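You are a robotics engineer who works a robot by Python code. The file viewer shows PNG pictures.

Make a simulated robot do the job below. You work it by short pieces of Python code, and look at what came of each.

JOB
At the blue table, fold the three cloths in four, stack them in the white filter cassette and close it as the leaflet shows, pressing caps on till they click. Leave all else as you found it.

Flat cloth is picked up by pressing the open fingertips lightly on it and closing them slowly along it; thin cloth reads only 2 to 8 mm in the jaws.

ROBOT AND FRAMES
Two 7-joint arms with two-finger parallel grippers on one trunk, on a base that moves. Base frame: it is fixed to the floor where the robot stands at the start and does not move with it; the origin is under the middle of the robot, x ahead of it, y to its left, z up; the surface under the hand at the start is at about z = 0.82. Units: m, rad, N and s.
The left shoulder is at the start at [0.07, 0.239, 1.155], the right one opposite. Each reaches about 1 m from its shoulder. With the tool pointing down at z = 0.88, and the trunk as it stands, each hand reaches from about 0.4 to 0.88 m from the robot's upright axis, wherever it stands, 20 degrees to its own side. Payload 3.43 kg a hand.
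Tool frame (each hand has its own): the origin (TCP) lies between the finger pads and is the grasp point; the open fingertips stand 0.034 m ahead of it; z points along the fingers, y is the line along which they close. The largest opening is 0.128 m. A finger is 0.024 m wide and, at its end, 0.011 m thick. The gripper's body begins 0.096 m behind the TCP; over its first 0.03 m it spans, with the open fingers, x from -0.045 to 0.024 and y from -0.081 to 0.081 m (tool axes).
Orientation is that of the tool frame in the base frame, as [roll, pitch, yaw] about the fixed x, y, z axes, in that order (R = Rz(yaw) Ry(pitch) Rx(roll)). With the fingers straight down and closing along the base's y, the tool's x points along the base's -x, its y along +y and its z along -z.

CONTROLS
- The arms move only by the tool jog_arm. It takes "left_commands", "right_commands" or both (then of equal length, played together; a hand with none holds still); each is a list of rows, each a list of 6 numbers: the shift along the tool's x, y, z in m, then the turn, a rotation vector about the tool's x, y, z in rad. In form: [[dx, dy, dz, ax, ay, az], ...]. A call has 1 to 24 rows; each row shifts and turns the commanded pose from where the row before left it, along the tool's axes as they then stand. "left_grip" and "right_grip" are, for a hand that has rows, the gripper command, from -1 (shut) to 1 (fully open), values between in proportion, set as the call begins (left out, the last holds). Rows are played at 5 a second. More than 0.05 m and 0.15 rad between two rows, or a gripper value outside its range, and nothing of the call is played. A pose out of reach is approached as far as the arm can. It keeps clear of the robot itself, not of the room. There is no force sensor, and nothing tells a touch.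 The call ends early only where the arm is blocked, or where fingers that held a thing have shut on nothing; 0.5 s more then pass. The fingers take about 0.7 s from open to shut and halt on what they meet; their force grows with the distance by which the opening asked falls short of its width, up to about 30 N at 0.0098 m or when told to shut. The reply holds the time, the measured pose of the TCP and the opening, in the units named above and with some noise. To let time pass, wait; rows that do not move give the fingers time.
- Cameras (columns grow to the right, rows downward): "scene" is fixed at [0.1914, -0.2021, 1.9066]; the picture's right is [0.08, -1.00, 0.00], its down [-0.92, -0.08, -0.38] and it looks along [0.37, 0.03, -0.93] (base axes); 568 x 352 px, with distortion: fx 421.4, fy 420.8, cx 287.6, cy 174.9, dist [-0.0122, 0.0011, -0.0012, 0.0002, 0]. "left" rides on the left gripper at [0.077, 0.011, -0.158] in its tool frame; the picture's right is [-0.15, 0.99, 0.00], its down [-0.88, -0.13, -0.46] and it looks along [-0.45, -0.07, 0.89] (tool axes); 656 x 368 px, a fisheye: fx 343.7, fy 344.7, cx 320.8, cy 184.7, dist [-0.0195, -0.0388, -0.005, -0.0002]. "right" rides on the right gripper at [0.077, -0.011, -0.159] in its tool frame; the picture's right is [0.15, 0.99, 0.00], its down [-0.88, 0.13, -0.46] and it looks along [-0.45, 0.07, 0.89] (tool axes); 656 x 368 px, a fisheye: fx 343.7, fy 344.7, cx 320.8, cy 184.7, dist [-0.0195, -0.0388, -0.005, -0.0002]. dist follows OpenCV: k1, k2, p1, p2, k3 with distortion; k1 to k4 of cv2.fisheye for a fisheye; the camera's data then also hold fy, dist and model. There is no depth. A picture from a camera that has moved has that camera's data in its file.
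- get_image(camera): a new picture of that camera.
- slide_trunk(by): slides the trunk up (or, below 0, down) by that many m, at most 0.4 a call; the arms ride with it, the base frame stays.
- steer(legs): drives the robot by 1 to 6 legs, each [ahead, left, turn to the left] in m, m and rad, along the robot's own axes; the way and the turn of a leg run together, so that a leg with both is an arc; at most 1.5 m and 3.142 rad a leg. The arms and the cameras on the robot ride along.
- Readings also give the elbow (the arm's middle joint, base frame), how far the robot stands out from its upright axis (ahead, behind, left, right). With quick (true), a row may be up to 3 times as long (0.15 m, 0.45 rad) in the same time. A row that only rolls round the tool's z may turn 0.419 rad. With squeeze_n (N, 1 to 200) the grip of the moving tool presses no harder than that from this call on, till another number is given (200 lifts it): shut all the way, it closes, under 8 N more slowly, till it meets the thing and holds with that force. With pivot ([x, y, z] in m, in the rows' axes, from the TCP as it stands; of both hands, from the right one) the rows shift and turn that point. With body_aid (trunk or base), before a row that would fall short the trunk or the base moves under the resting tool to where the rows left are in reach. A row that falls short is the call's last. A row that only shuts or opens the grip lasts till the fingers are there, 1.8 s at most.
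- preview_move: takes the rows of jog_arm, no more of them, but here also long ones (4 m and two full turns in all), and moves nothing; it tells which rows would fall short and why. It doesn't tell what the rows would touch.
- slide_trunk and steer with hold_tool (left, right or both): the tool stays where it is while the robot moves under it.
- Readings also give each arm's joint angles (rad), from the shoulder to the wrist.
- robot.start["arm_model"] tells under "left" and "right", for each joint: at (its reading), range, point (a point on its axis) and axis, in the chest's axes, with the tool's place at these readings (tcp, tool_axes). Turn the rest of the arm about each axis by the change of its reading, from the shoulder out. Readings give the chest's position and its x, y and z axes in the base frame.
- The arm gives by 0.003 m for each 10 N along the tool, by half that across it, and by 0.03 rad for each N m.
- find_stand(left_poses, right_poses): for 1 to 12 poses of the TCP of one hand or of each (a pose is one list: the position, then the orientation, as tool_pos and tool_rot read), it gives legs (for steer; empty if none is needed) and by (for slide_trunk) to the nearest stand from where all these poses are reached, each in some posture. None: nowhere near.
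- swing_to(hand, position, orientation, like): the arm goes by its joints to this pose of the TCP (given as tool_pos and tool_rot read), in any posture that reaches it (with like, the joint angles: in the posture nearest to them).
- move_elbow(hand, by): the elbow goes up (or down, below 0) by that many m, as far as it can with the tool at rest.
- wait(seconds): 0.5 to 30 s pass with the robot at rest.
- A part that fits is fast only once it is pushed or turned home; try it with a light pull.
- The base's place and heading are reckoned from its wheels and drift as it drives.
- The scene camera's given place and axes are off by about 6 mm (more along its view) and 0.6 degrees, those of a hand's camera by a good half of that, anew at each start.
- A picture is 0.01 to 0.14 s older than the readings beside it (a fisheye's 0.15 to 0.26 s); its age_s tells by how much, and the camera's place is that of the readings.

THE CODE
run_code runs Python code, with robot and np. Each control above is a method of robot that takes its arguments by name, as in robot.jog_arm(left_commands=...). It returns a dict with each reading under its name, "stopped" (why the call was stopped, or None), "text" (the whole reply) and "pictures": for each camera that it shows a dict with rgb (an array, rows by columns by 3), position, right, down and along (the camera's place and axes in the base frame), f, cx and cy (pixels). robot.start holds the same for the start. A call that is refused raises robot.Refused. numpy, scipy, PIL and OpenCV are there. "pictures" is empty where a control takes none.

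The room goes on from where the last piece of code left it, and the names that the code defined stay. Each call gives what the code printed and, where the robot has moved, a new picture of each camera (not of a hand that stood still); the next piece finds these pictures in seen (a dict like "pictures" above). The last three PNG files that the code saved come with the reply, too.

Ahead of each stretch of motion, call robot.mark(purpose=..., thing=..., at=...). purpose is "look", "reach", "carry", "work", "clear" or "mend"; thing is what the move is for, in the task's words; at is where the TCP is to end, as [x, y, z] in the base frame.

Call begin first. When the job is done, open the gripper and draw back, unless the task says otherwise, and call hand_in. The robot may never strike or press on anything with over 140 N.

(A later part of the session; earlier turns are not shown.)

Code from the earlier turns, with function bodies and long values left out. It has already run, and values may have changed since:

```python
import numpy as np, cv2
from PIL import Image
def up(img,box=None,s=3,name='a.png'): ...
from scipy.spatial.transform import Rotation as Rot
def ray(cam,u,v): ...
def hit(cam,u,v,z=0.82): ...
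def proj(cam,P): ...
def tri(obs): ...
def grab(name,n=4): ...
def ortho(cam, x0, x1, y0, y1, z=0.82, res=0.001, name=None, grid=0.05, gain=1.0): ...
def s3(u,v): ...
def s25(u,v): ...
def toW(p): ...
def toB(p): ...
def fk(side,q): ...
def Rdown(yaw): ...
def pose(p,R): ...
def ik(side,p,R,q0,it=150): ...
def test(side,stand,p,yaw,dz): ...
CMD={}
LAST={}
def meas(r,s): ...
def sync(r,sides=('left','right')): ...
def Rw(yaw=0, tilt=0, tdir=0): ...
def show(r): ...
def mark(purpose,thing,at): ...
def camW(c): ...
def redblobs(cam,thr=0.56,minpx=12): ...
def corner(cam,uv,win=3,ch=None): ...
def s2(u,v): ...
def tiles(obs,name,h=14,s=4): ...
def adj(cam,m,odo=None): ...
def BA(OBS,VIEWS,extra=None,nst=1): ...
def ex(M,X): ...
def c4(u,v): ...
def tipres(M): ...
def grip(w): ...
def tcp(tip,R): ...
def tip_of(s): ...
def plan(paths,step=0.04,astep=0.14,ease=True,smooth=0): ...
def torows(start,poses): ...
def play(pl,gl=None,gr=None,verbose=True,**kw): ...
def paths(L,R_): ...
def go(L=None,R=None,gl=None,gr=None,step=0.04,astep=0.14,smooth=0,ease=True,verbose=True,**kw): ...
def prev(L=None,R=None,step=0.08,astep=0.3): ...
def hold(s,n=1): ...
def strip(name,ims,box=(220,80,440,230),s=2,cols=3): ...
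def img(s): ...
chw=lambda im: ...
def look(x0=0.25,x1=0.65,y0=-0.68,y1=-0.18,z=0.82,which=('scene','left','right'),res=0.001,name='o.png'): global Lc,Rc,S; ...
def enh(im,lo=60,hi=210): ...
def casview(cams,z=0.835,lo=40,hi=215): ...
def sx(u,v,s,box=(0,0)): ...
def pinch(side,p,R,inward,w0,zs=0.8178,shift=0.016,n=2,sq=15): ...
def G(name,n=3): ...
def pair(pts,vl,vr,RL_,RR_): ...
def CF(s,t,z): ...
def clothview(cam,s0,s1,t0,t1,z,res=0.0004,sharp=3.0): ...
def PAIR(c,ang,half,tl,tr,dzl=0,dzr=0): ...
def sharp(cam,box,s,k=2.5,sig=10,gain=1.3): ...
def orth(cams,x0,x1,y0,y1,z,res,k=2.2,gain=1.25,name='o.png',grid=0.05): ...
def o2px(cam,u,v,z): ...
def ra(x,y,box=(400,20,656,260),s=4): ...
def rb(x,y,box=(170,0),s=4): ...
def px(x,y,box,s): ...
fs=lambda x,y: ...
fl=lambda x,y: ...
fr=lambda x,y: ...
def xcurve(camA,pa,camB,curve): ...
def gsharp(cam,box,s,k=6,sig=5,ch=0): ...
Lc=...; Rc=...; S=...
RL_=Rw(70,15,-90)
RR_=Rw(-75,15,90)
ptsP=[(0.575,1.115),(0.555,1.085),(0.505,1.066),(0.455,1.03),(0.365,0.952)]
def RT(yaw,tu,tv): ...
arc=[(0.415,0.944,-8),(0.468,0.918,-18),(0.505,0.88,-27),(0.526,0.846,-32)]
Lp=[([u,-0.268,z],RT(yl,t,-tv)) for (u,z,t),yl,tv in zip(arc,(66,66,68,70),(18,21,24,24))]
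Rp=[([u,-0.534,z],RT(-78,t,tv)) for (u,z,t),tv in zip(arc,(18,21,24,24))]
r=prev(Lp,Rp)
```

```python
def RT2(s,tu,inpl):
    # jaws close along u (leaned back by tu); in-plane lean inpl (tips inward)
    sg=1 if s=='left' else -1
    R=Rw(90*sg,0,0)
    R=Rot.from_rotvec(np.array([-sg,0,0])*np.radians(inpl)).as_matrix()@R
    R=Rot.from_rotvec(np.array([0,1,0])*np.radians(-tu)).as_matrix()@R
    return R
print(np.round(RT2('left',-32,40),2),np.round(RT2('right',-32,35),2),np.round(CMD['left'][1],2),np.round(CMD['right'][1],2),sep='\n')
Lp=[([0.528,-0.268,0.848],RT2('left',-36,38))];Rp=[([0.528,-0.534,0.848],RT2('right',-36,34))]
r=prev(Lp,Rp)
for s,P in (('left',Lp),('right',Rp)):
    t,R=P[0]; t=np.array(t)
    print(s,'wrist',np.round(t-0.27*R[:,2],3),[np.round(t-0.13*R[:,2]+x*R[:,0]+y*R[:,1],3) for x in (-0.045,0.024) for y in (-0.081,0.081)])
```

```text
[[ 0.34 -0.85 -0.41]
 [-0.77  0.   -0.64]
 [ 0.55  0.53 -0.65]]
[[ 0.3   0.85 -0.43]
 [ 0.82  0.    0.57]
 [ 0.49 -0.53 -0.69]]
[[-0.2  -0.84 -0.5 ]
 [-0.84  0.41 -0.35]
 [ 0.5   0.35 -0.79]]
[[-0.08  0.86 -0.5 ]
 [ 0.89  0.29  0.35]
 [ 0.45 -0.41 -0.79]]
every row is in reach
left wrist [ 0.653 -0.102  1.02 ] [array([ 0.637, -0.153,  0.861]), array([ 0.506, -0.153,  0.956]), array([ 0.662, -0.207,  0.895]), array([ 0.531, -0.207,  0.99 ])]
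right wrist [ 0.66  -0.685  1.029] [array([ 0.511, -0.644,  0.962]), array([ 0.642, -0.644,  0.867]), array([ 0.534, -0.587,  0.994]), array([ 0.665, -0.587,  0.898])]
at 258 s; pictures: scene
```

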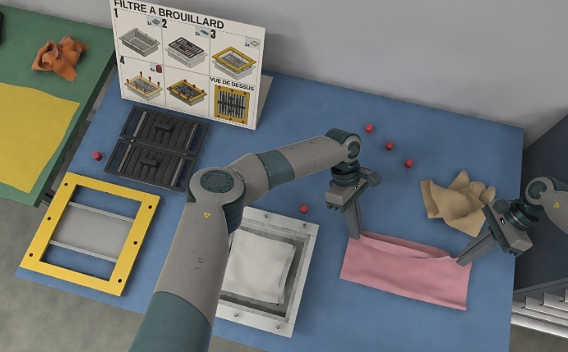

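```python
mark('work','pink cloth',tcp(*Lp[-1]))
go(Lp,Rp,step=0.02,astep=0.09)
look(0.36,0.62,-0.62,-0.19,z=0.828)
Image.fromarray(sharp(S,(325,205,515,340),6,k=3,gain=1.1)).save('a.png')
```

```text
t=260.4 stopped=None
 l p=[ 0.5424 -0.2473  0.8696] tip=[ 0.5267 -0.2682  0.8479] err_mm=[-1.4 -0.2 -0.1] err_deg=[ 0.  -0.2  0. ] w=0.0024 q=[ 1.    0.35 -1.53  0.94  2.14 -1.28  2.1 ] el=[0.39 0.06 1.18]
 r p=[ 0.5447 -0.5511  0.8715] tip=[ 0.5283 -0.5319  0.8487] err_mm=[0.1 1.9 0.7] err_deg=[ 0.3 -0.3 -0.1] w=0.0021 q=[ 1.14  0.55 -1.88  0.81 -0.72  1.41 -1.4 ] el=[ 0.38 -0.73  1.23]
at 260 s; pictures: scene, right, left, o.png, a.png
```

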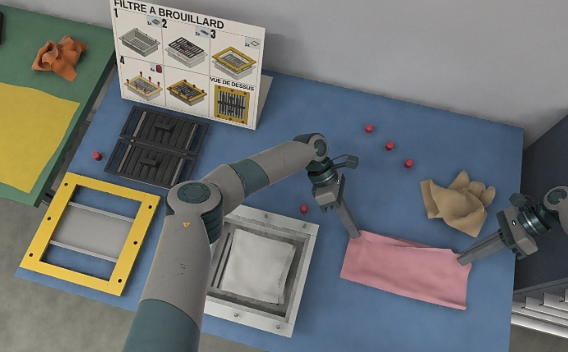

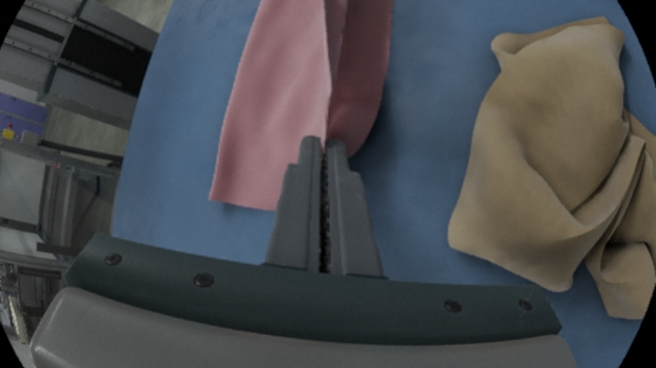

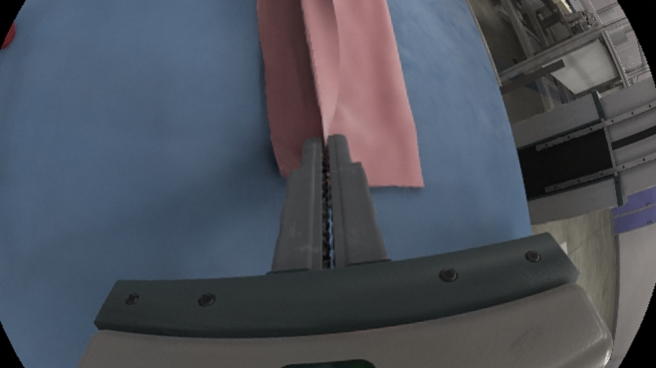

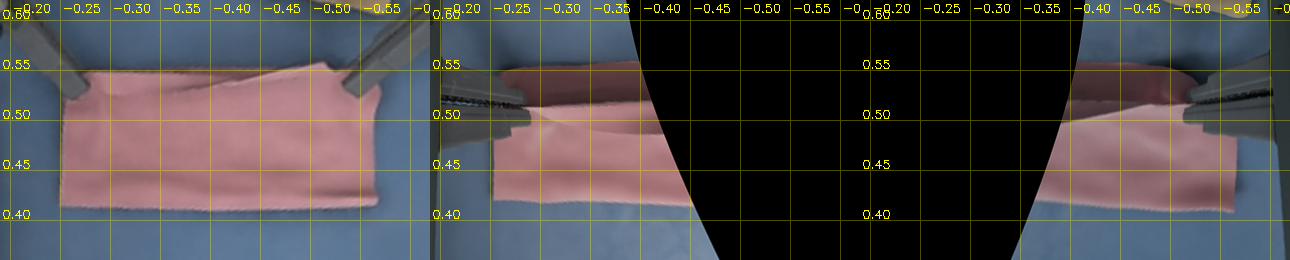

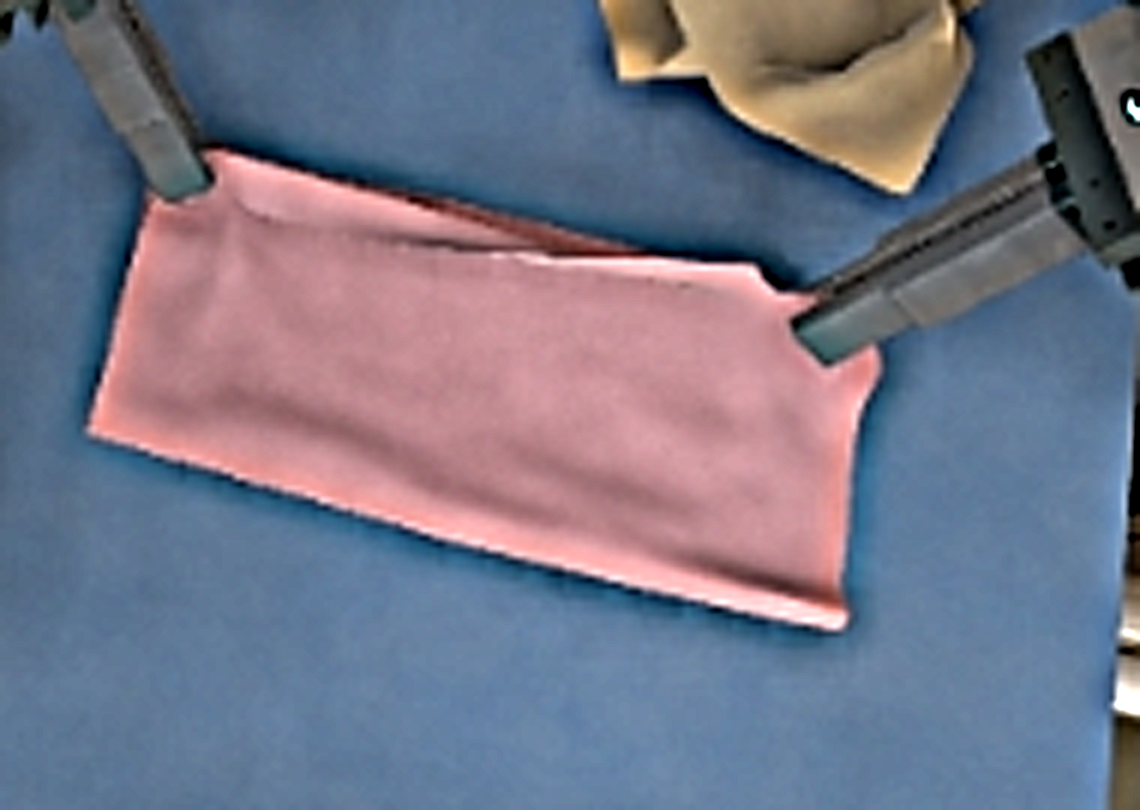

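```python
tl,tr=tip_of('left'),tip_of('right'); Rl,Rr=CMD['left'][1],CMD['right'][1]
mark('clear','pink cloth',tcp(tl+[0.04,0.02,0.05],Rl))
play({'left':hold('left',1),'right':hold('right',1)},0.02,0.02,verbose=False)
Lp=[(tl+[0.022,0.004,0.004],Rl),(tl+[0.04,0.018,0.035],Rl),([0.53,-0.2,0.96],Rw(45,25,-110)),([0.49,-0.12,1.03],Rw(10,15,-90))]
Rp=[(tr+[0.022,-0.004,0.004],Rr),(tr+[0.04,-0.014,0.035],Rr),([0.545,-0.5,0.94],Rw(-50,22,120)),([0.50,-0.44,0.96],Rw(-10,8,90))]
r=prev(Lp,Rp)
go(Lp,Rp,step=[0.012,0.025,0.04,0.04],smooth=1)
look(0.36,0.62,-0.62,-0.19,z=0.826)
Image.fromarray(sharp(Rc,(130,0,560,260),3,k=3,gain=1.4)).save('a.png')
```

```text
every row is in reach
t=266.6 stopped=None
 l p=[ 0.4888 -0.1099  1.0628] tip=[ 0.4888 -0.1186  1.0299] err_mm=[-1.2  1.3 -0. ] err_deg=[ 0.2 -0.   0. ] w=0.0203 q=[ 1.39  0.87 -1.62  2.07  1.46 -1.22  1.36] el=[0.34 0.25 1.34]
 r p=[ 0.4989 -0.443   0.995 ] tip=[ 0.499  -0.4381  0.9614] err_mm=[-1.1  1.7  1.3] err_deg=[ 0.3 -0.1 -0.2] w=0.0199 q=[ 1.59  0.63 -2.07  1.96 -1.73  0.97 -1.61] el=[ 0.4  -0.76  1.38]
at 267 s; pictures: scene, right, left, o.png, a.png
```

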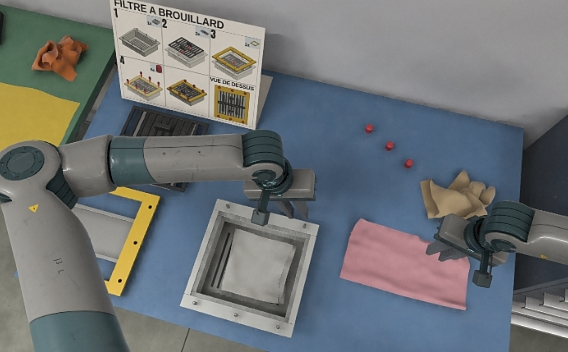

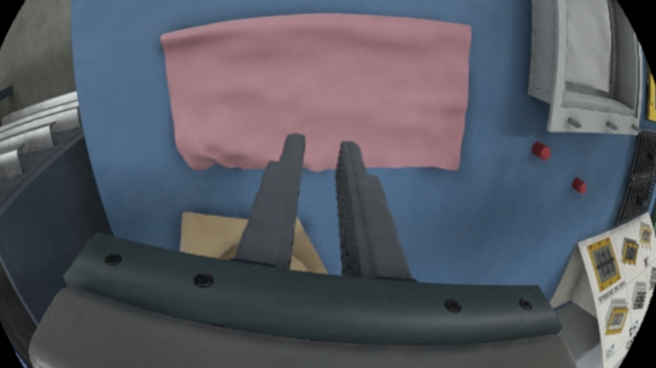

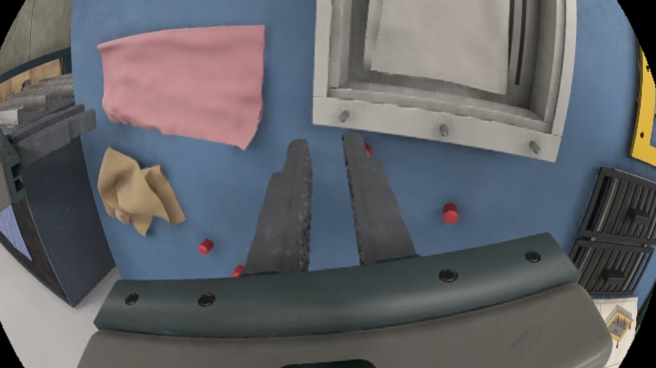

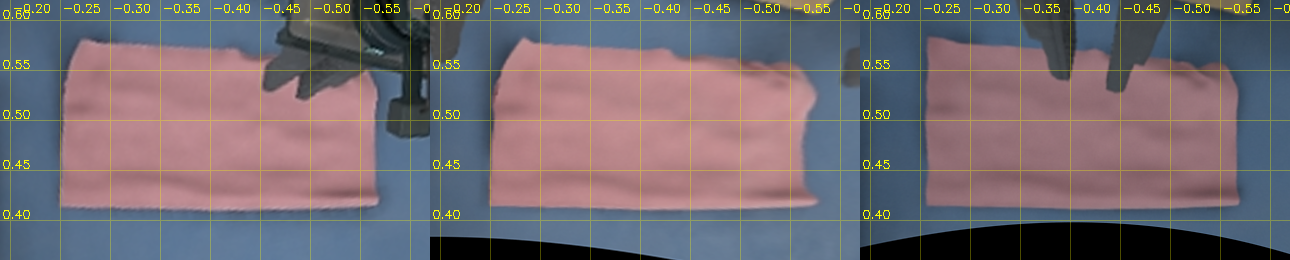

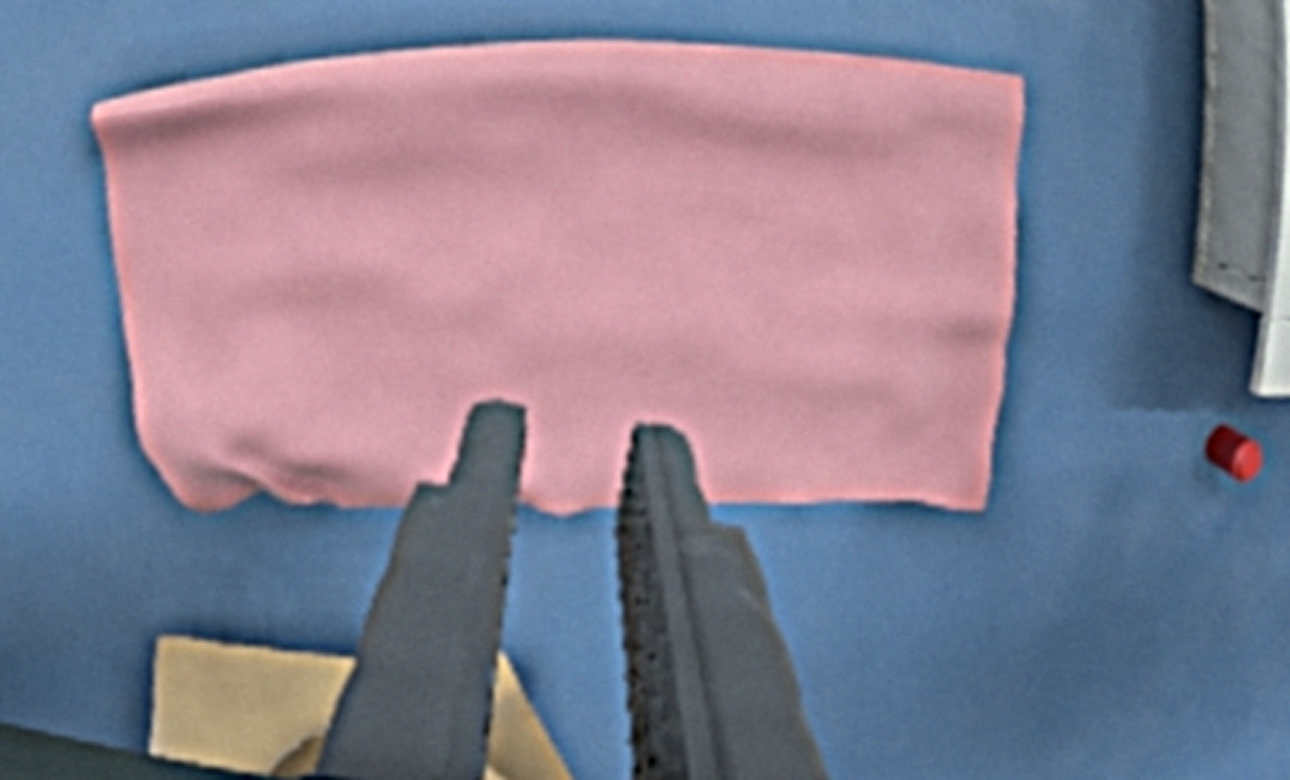

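```python
Rg=Rw(0,0,0); c=np.array([0.488,-0.4075,0.819])
mark('reach','pink cloth',tcp(c,Rg))
go(None,[(c+[0,0,0.045],Rg)],None,0.062,verbose=False)
go(None,[(c+[0,0,0.014],Rg),(c,Rg)],None,0.062,step=[0.025,0.008])
ims=[img('right')];imsL=[img('left')]
for w in (0.046,0.03):
    play({'right':hold('right',1)},None,w,squeeze_n=15,verbose=False); ims.append(img('right'));imsL.append(img('left'))
show(LAST['r'])
look(0.36,0.62,-0.62,-0.19,z=0.826)
Image.fromarray(np.vstack([i[0:230,60:600] for i in ims])).save('a.png')
Image.fromarray(sharp(Lc,(70,0,300,180),5,k=3,gain=1.05)).save('b.png')
```

```text
t=268.9 stopped=None
 l p=[ 0.4884 -0.1095  1.063 ] tip=[ 0.4885 -0.1182  1.0301] err_mm=[-1.6  1.7  0.2] err_deg=[ 0.2 -0.1  0. ] w=0.0203 q=[ 1.39  0.87 -1.62  2.07  1.46 -1.21  1.36] el=[0.34 0.25 1.34]
 r p=[ 0.4874 -0.405   0.8556] tip=[ 0.4875 -0.4049  0.8216] err_mm=[-0.6  2.5  2.6] err_deg=[ 0.2 -0.1 -0.3] w=0.0616 q=[ 1.38  0.39 -2.17  1.72 -1.92  0.95 -1.63] el=[ 0.43 -0.67  1.3 ]
t=271.0 stopped=None
 l p=[ 0.4886 -0.1096  1.0628] tip=[ 0.4886 -0.1183  1.0299] err_mm=[-1.4  1.6 -0. ] err_deg=[ 0.2 -0.   0. ] w=0.0203 q=[ 1.39  0.87 -1.62  2.07  1.46 -1.21  1.36] el=[0.34 0.25 1.34]
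 r p=[ 0.4878 -0.4048  0.8556] tip=[ 0.4878 -0.4048  0.8216] err_mm=[-0.2  2.7  2.6] err_deg=[ 0.  -0.  -0.2] w=0.0297 q=[ 1.38  0.38 -2.17  1.72 -1.92  0.95 -1.63] el=[ 0.43 -0.67  1.3 ]
at 271 s; pictures: scene, right, o.png, a.png, b.png
```

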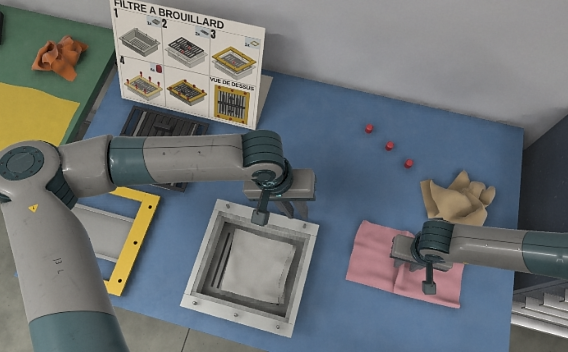

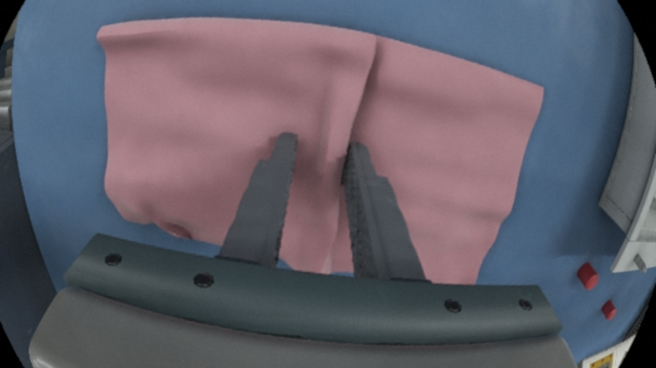

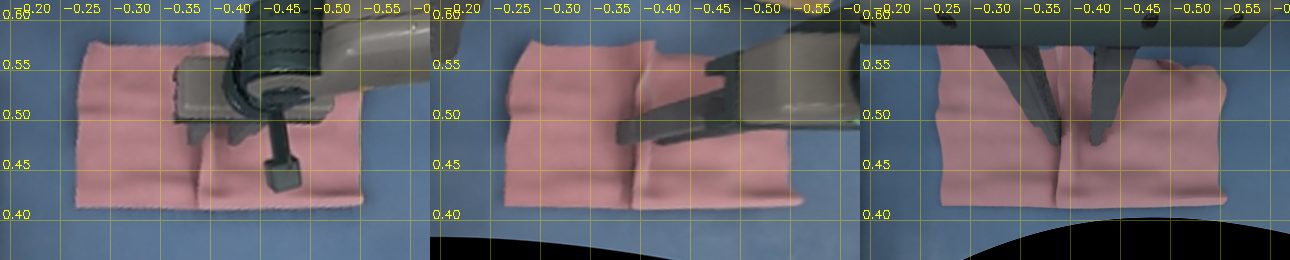

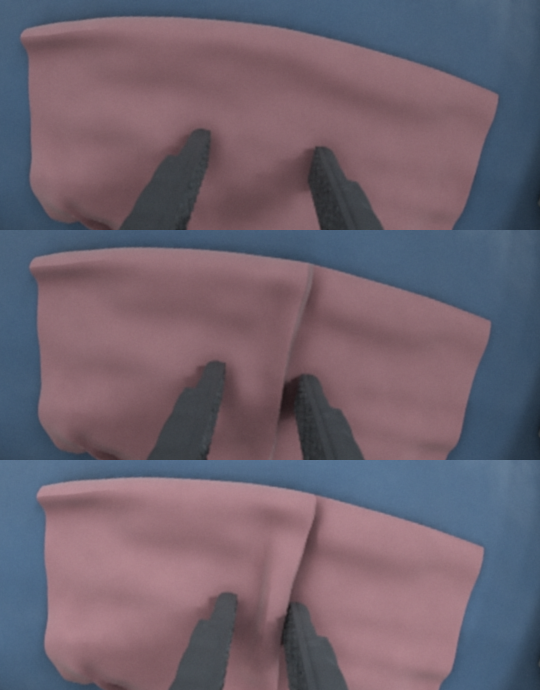

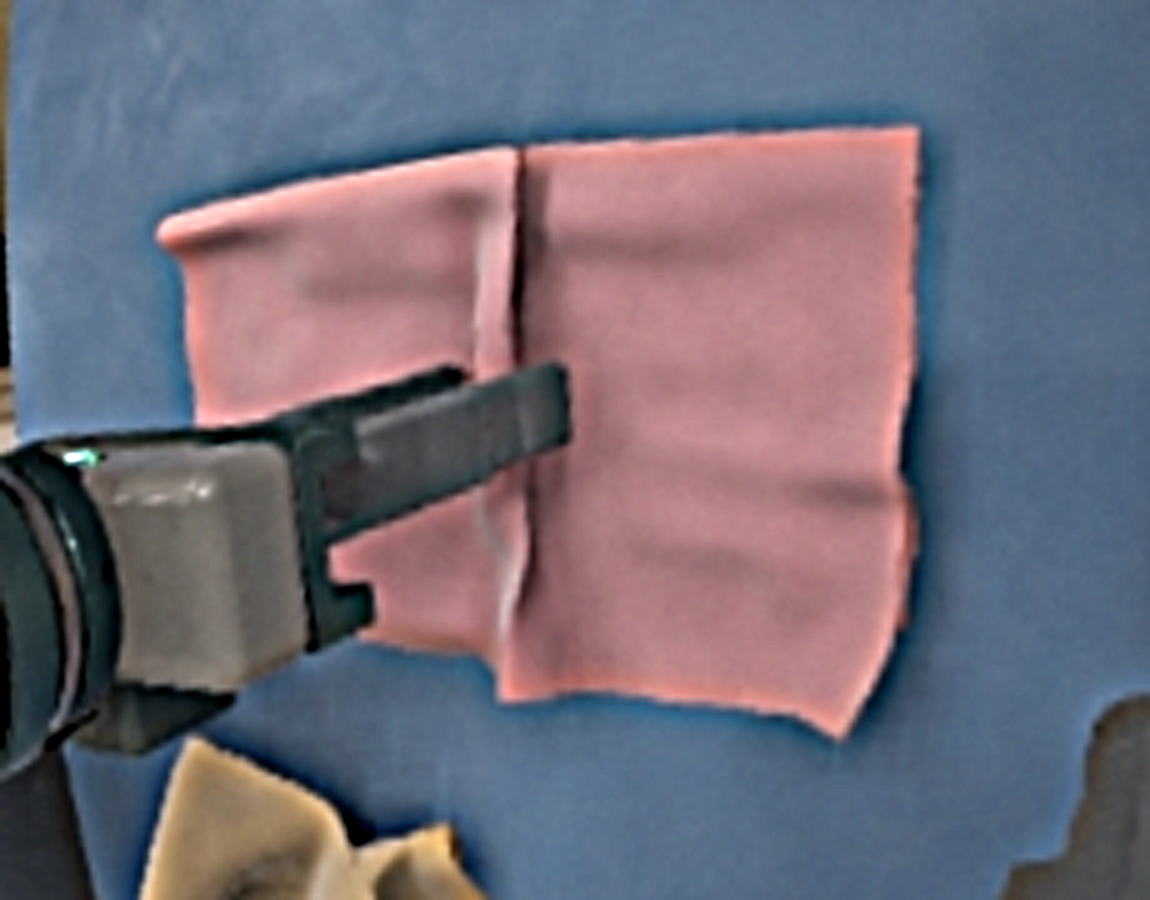

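```python
play({'right':hold('right',1)},None,0.015,squeeze_n=20,verbose=False)
play({'right':hold('right',1)},None,0.0,squeeze_n=20)
i1=img('right')
p=np.array([0.485,-0.405,0.89])
mark('carry','pink cloth',tcp(p,Rg))
go(None,[(p,Rg)],step=0.018)
S=G('scene',3);Lc=G('left',3);Rc=G('right',3)
Image.fromarray(np.vstack([i1[0:260,60:600],Rc['rgb'][0:260,60:600]])).resize((810,780)).save('a.png')
Image.fromarray(sharp(Lc,(50,0,280,180),5,k=3,gain=1.05)).save('b.png')
```

```text
t=273.6 stopped=None
 l p=[ 0.4886 -0.1094  1.0627] tip=[ 0.4886 -0.1181  1.0298] err_mm=[-1.4  1.8 -0.1] err_deg=[ 0.2 -0.   0. ] w=0.0203 q=[ 1.39  0.87 -1.62  2.07  1.46 -1.21  1.36] el=[0.34 0.25 1.34]
 r p=[ 0.4876 -0.4052  0.8556] tip=[ 0.4876 -0.4051  0.8216] err_mm=[-0.4  2.3  2.6] err_deg=[ 0.2 -0.1  0.1] w=0.0024 q=[ 1.38  0.39 -2.17  1.72 -1.92  0.95 -1.64] el=[ 0.43 -0.67  1.3 ]
t=275.1 stopped=None
 l p=[ 0.4887 -0.1096  1.0628] tip=[ 0.4887 -0.1183  1.0299] err_mm=[-1.3  1.6 -0. ] err_deg=[ 0.2 -0.   0. ] w=0.0203 q=[ 1.39  0.87 -1.62  2.07  1.46 -1.21  1.36] el=[0.34 0.25 1.34]
 r p=[ 0.4845 -0.4028  0.9256] tip=[ 0.4846 -0.4027  0.8916] err_mm=[-0.5  2.2  1.6] err_deg=[ 0.1 -0.2 -0. ] w=0.0024 q=[ 1.5   0.42 -2.15  1.86 -1.85  1.01 -1.6 ] el=[ 0.44 -0.68  1.35]
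at 275 s; pictures: scene, right, a.png, b.png
```

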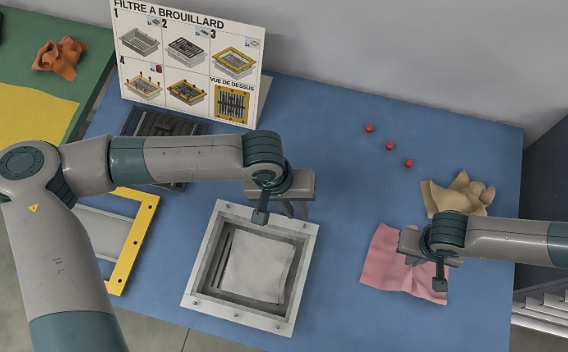

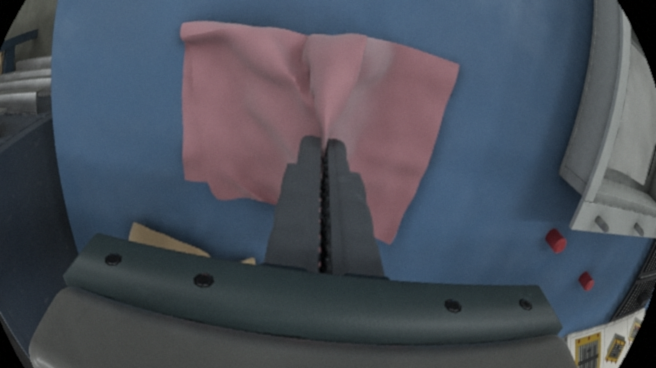

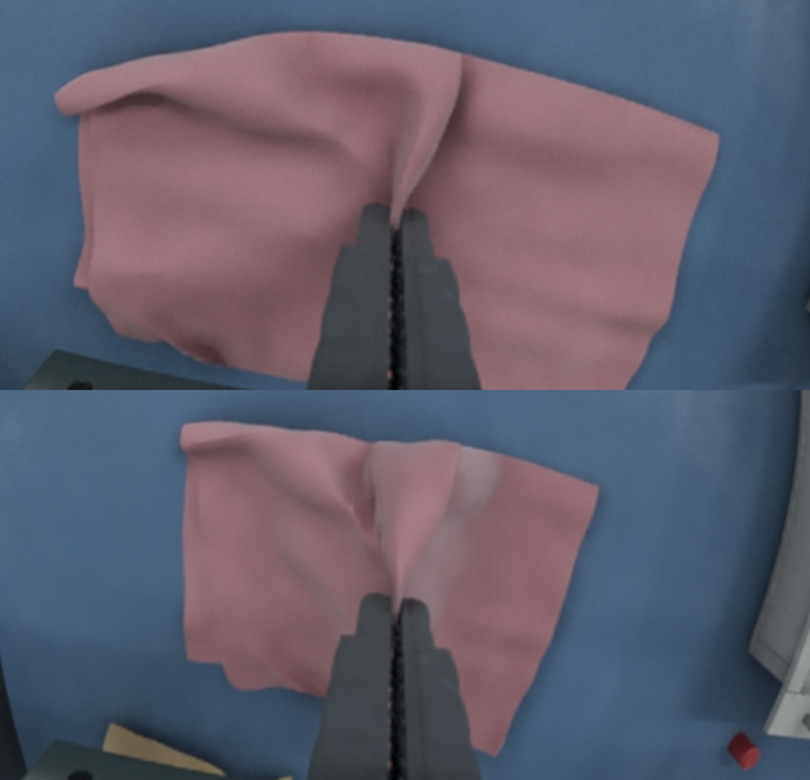

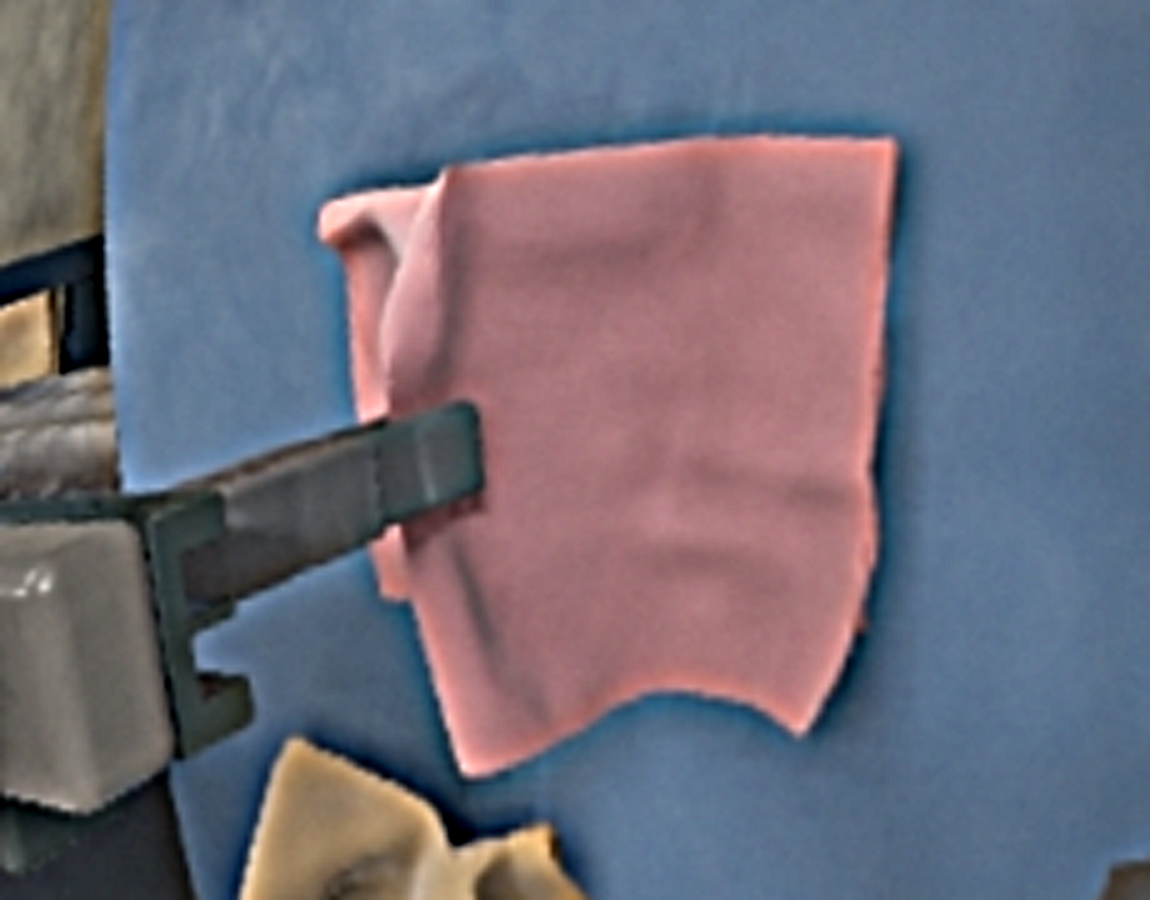

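```python
p=np.array([0.46,-0.385,1.0])
mark('carry','pink cloth',tcp(p,Rg))
go(None,[([0.48,-0.403,0.95],Rg),(p,Rg)],step=0.025,smooth=1)
S=G('scene',3);Lc=G('left',3);Rc=G('right',3)
Image.fromarray(sharp(Rc,(200,0,450,230),4,k=3,gain=1.4)).save('a.png')
Image.fromarray(sharp(Lc,(20,0,250,180),5,k=3,gain=1.05)).save('b.png')
```

```text
t=277.6 stopped=None
 l p=[ 0.4887 -0.1096  1.0627] tip=[ 0.4887 -0.1183  1.0298] err_mm=[-1.3  1.6 -0.1] err_deg=[ 0.2 -0.   0. ] w=0.0203 q=[ 1.38  0.87 -1.62  2.07  1.46 -1.22  1.36] el=[0.34 0.25 1.34]
 r p=[ 0.4598 -0.3835  1.035 ] tip=[ 0.4599 -0.3834  1.001 ] err_mm=[-0.2  1.5  1. ] err_deg=[ 0.2 -0.2 -0. ] w=0.0024 q=[ 1.67  0.43 -2.06  2.06 -1.71  1.13 -1.51] el=[ 0.44 -0.69  1.42]
at 278 s; pictures: scene, right, a.png, b.png
```

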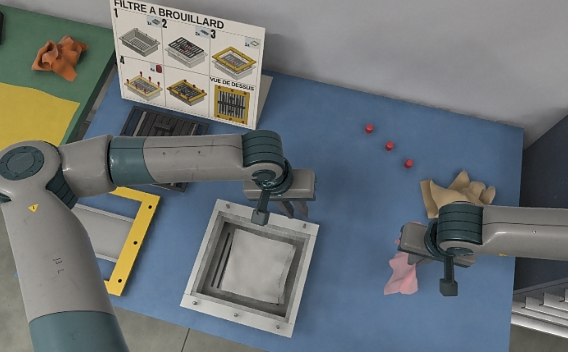

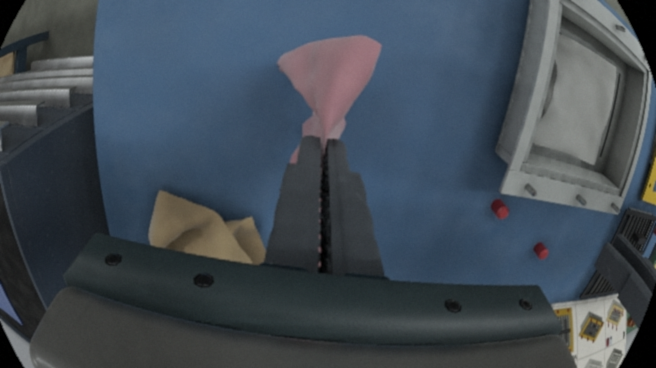

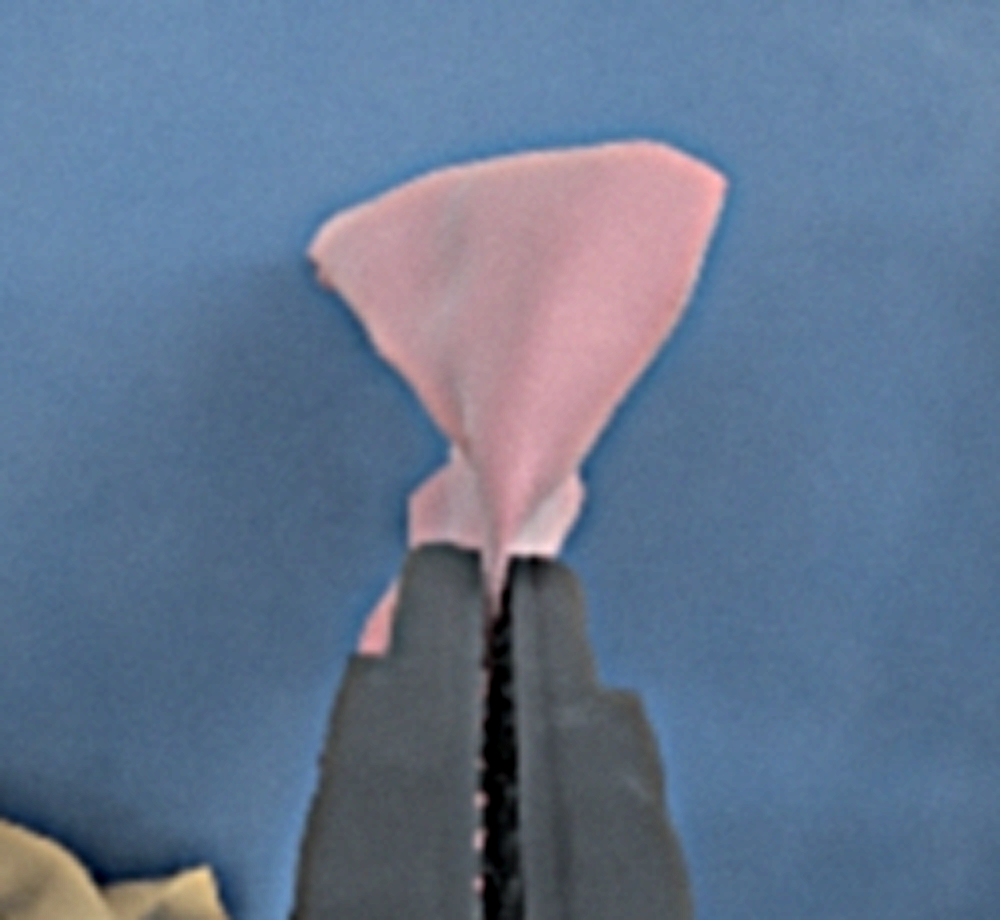

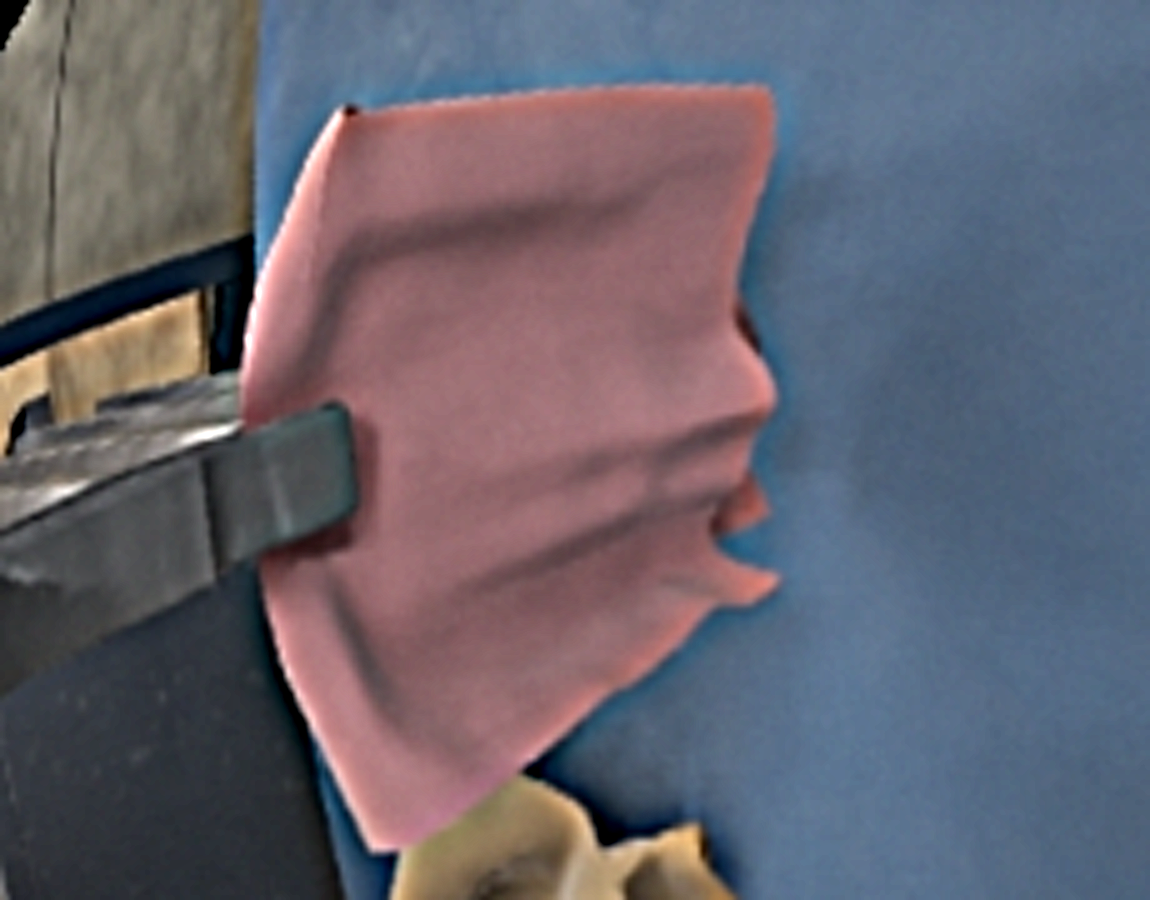

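```python
for k,(x,y) in dict(bn=(775,95),bf=(778,580),bf2=(765,515),tn=(345,110),tf=(380,850)).items():
    o,d=ray(Lc,*px(x,y,(20,0),5)); print(k,[np.round(o+d*(v-o[1])/d[1],3) for v in (-0.355,-0.38)])
Rp=[([0.42,-0.27,1.045],Rw(0,8,90)),([0.385,-0.10,1.05],Rw(0,15,90)),([0.379,0.03,1.03],Rw(0,18,90)),([0.379,0.05,1.0],Rw(0,18,90))]
Lp=[([0.49,-0.02,1.05],Rw(5,20,-90)),([0.48,0.13,1.06],Rw(0,28,-90)),([0.47,0.22,1.06],Rw(0,32,-90)),([0.47,0.23,1.06],Rw(0,32,-90))]
r=prev(Lp,Rp)
```

```text
bn [array([ 0.398, -0.355,  0.867]), array([ 0.397, -0.38 ,  0.836])]
bf [array([ 0.524, -0.355,  0.877]), array([ 0.534, -0.38 ,  0.846])]
bf2 [array([ 0.506, -0.355,  0.879]), array([ 0.514, -0.38 ,  0.849])]
tn [array([ 0.388, -0.355,  1.009]), array([ 0.386, -0.38 ,  0.991])]
tf [array([ 0.535, -0.355,  1.022]), array([ 0.547, -0.38 ,  1.005])]
every row is in reach
at 278 s; pictures: scene
```

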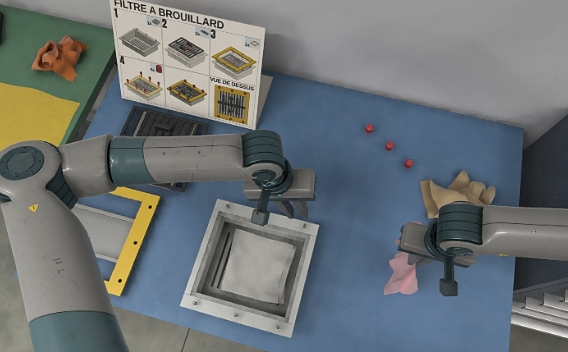

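```python
Rp=[([0.42,-0.27,1.05],Rw(0,8,90)),([0.385,-0.10,1.055],Rw(0,14,90)),([0.378,0.015,1.04],Rw(0,16,90)),([0.378,0.035,1.005],Rw(0,16,90))]
mark('carry','pink cloth',tcp(*Rp[-1]))
go(Lp,Rp,step=0.035,smooth=1)
S=G('scene',3);Lc=G('left',3);Rc=G('right',3)
Image.fromarray(sharp(Rc,(150,0,520,250),3,k=2.5,gain=1.4)).save('a.png')
Image.fromarray(sharp(Lc,(130,0,400,180),4.5,k=2.5,gain=1.05)).save('b.png')
```

```text
t=282.4 stopped=None
 l p=[0.4691 0.2486 1.0889] tip=[0.469  0.2307 1.06  ] err_mm=[-0.9  0.6  0.1] err_deg=[0.1 0.1 0.1] w=0.0203 q=[ 1.27  1.42 -1.49  1.49  2.11 -1.34 -0.05] el=[0.14 0.36 1.37]
 r p=[0.3775 0.0275 1.0387] tip=[0.3776 0.0369 1.006 ] err_mm=[-0.5  1.8  1. ] err_deg=[ 0.1 -0.2 -0.1] w=0.0024 q=[ 1.5  -0.34 -1.86  1.5  -1.72  1.03 -1.25] el=[ 0.43 -0.36  1.36]
at 283 s; pictures: scene, right, left, a.png, b.png
```

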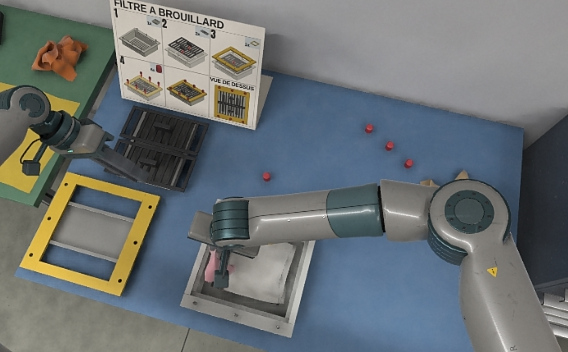

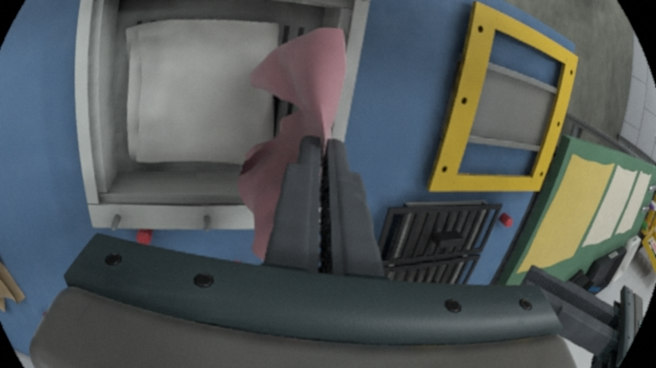

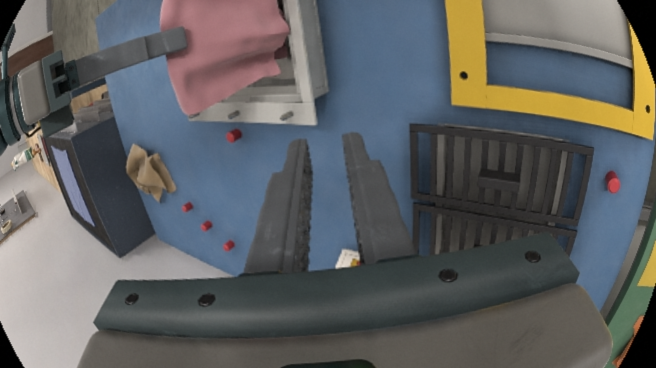

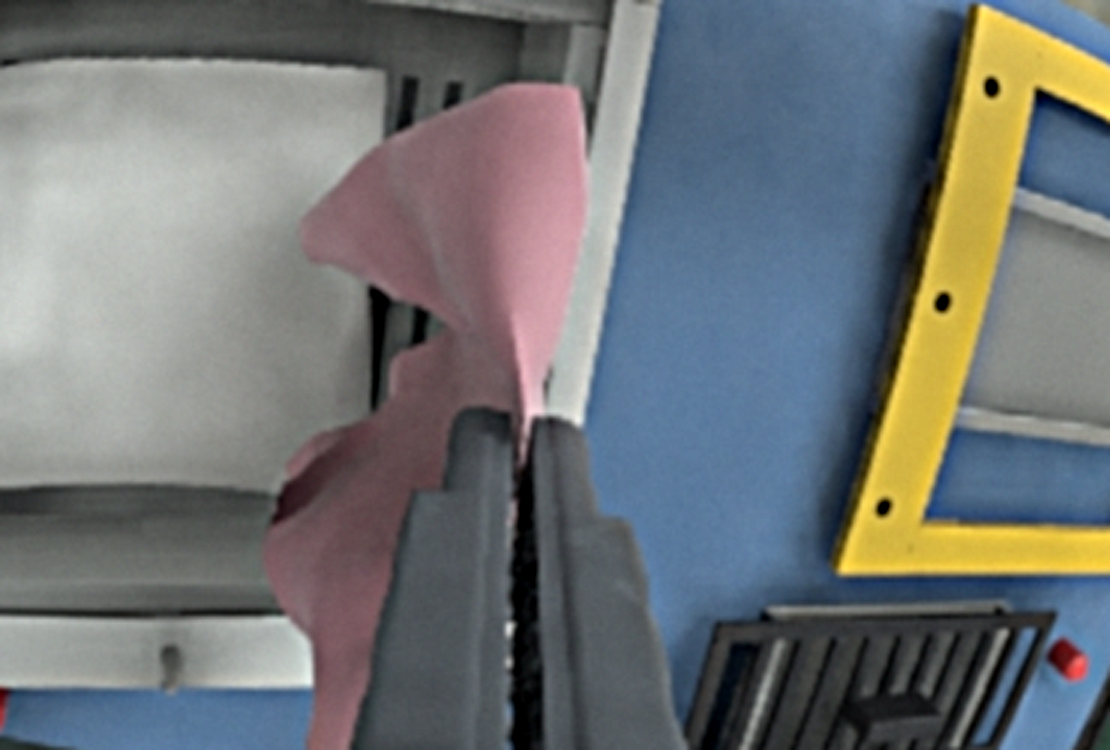

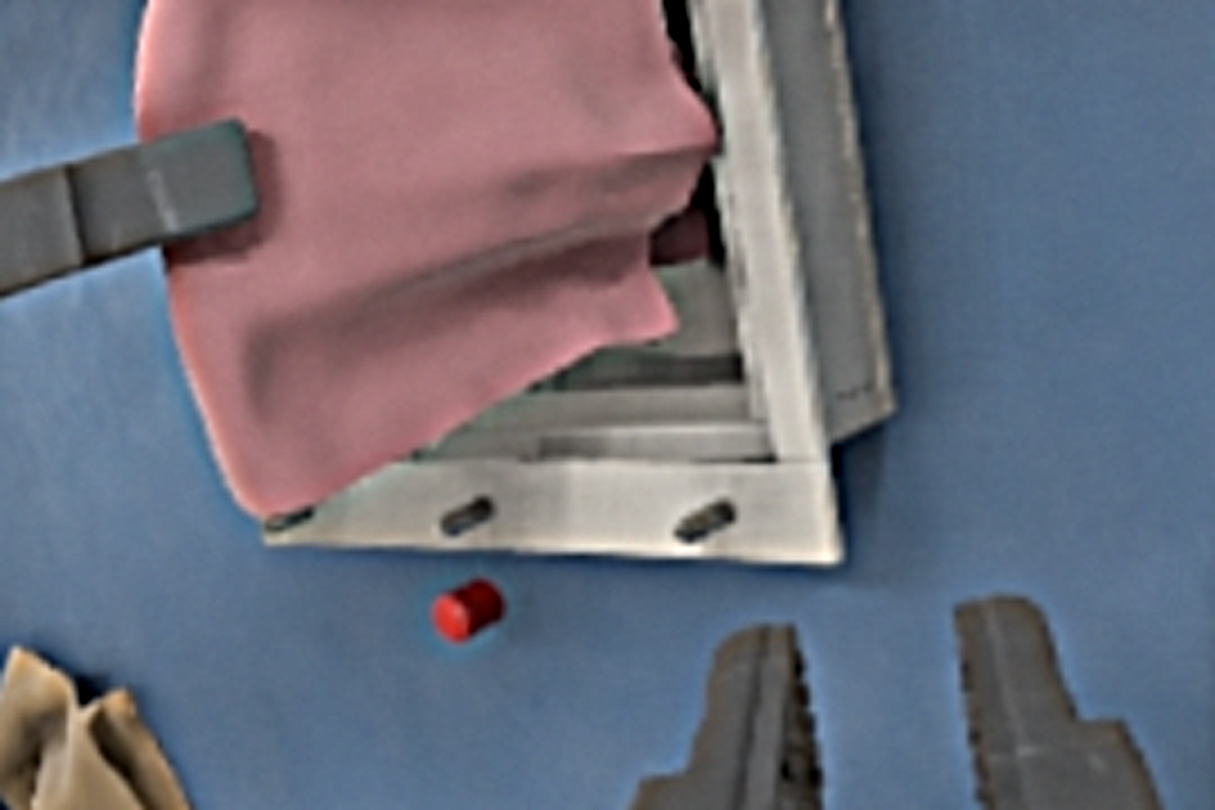

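```python
Rp=[([0.378,0.042,0.985],Rw(0,20,90)),([0.378,0.02,0.962],Rw(0,25,90)),([0.378,-0.018,0.928],Rw(0,32,90)),([0.378,-0.052,0.892],Rw(0,37,90)),([0.378,-0.073,0.866],Rw(0,39,90))]
r=prev(None,Rp)
mark('carry','pink cloth',tcp(*Rp[-1]))
go(None,Rp,step=0.015,astep=0.09,smooth=1)
S=G('scene',3);Lc=G('left',3);Rc=G('right',3)
Image.fromarray(sharp(Rc,(150,0,560,250),3,k=2.5,gain=1.4)).save('a.png')
Image.fromarray(sharp(Lc,(130,0,400,180),4.5,k=2.5,gain=1.05)).save('b.png')
casview([S,Lc,Rc],z=0.845)
```

```text
every row is in reach
t=286.0 stopped=None
 l p=[0.4686 0.248  1.0889] tip=[0.4686 0.2301 1.06  ] err_mm=[-1.4  0.   0.1] err_deg=[0.1 0.1 0.1] w=0.0203 q=[ 1.26  1.42 -1.49  1.49  2.11 -1.34 -0.05] el=[0.14 0.36 1.37]
 r p=[ 0.3779 -0.0928  0.8933] tip=[ 0.378  -0.0715  0.8668] err_mm=[-0.1  1.6  0.9] err_deg=[-0.1 -0.2 -0.1] w=0.0024 q=[ 1.15  0.11 -2.    1.75 -2.4   0.58 -1.12] el=[ 0.42 -0.55  1.21]
at 286 s; pictures: scene, right, a.png, b.png
```

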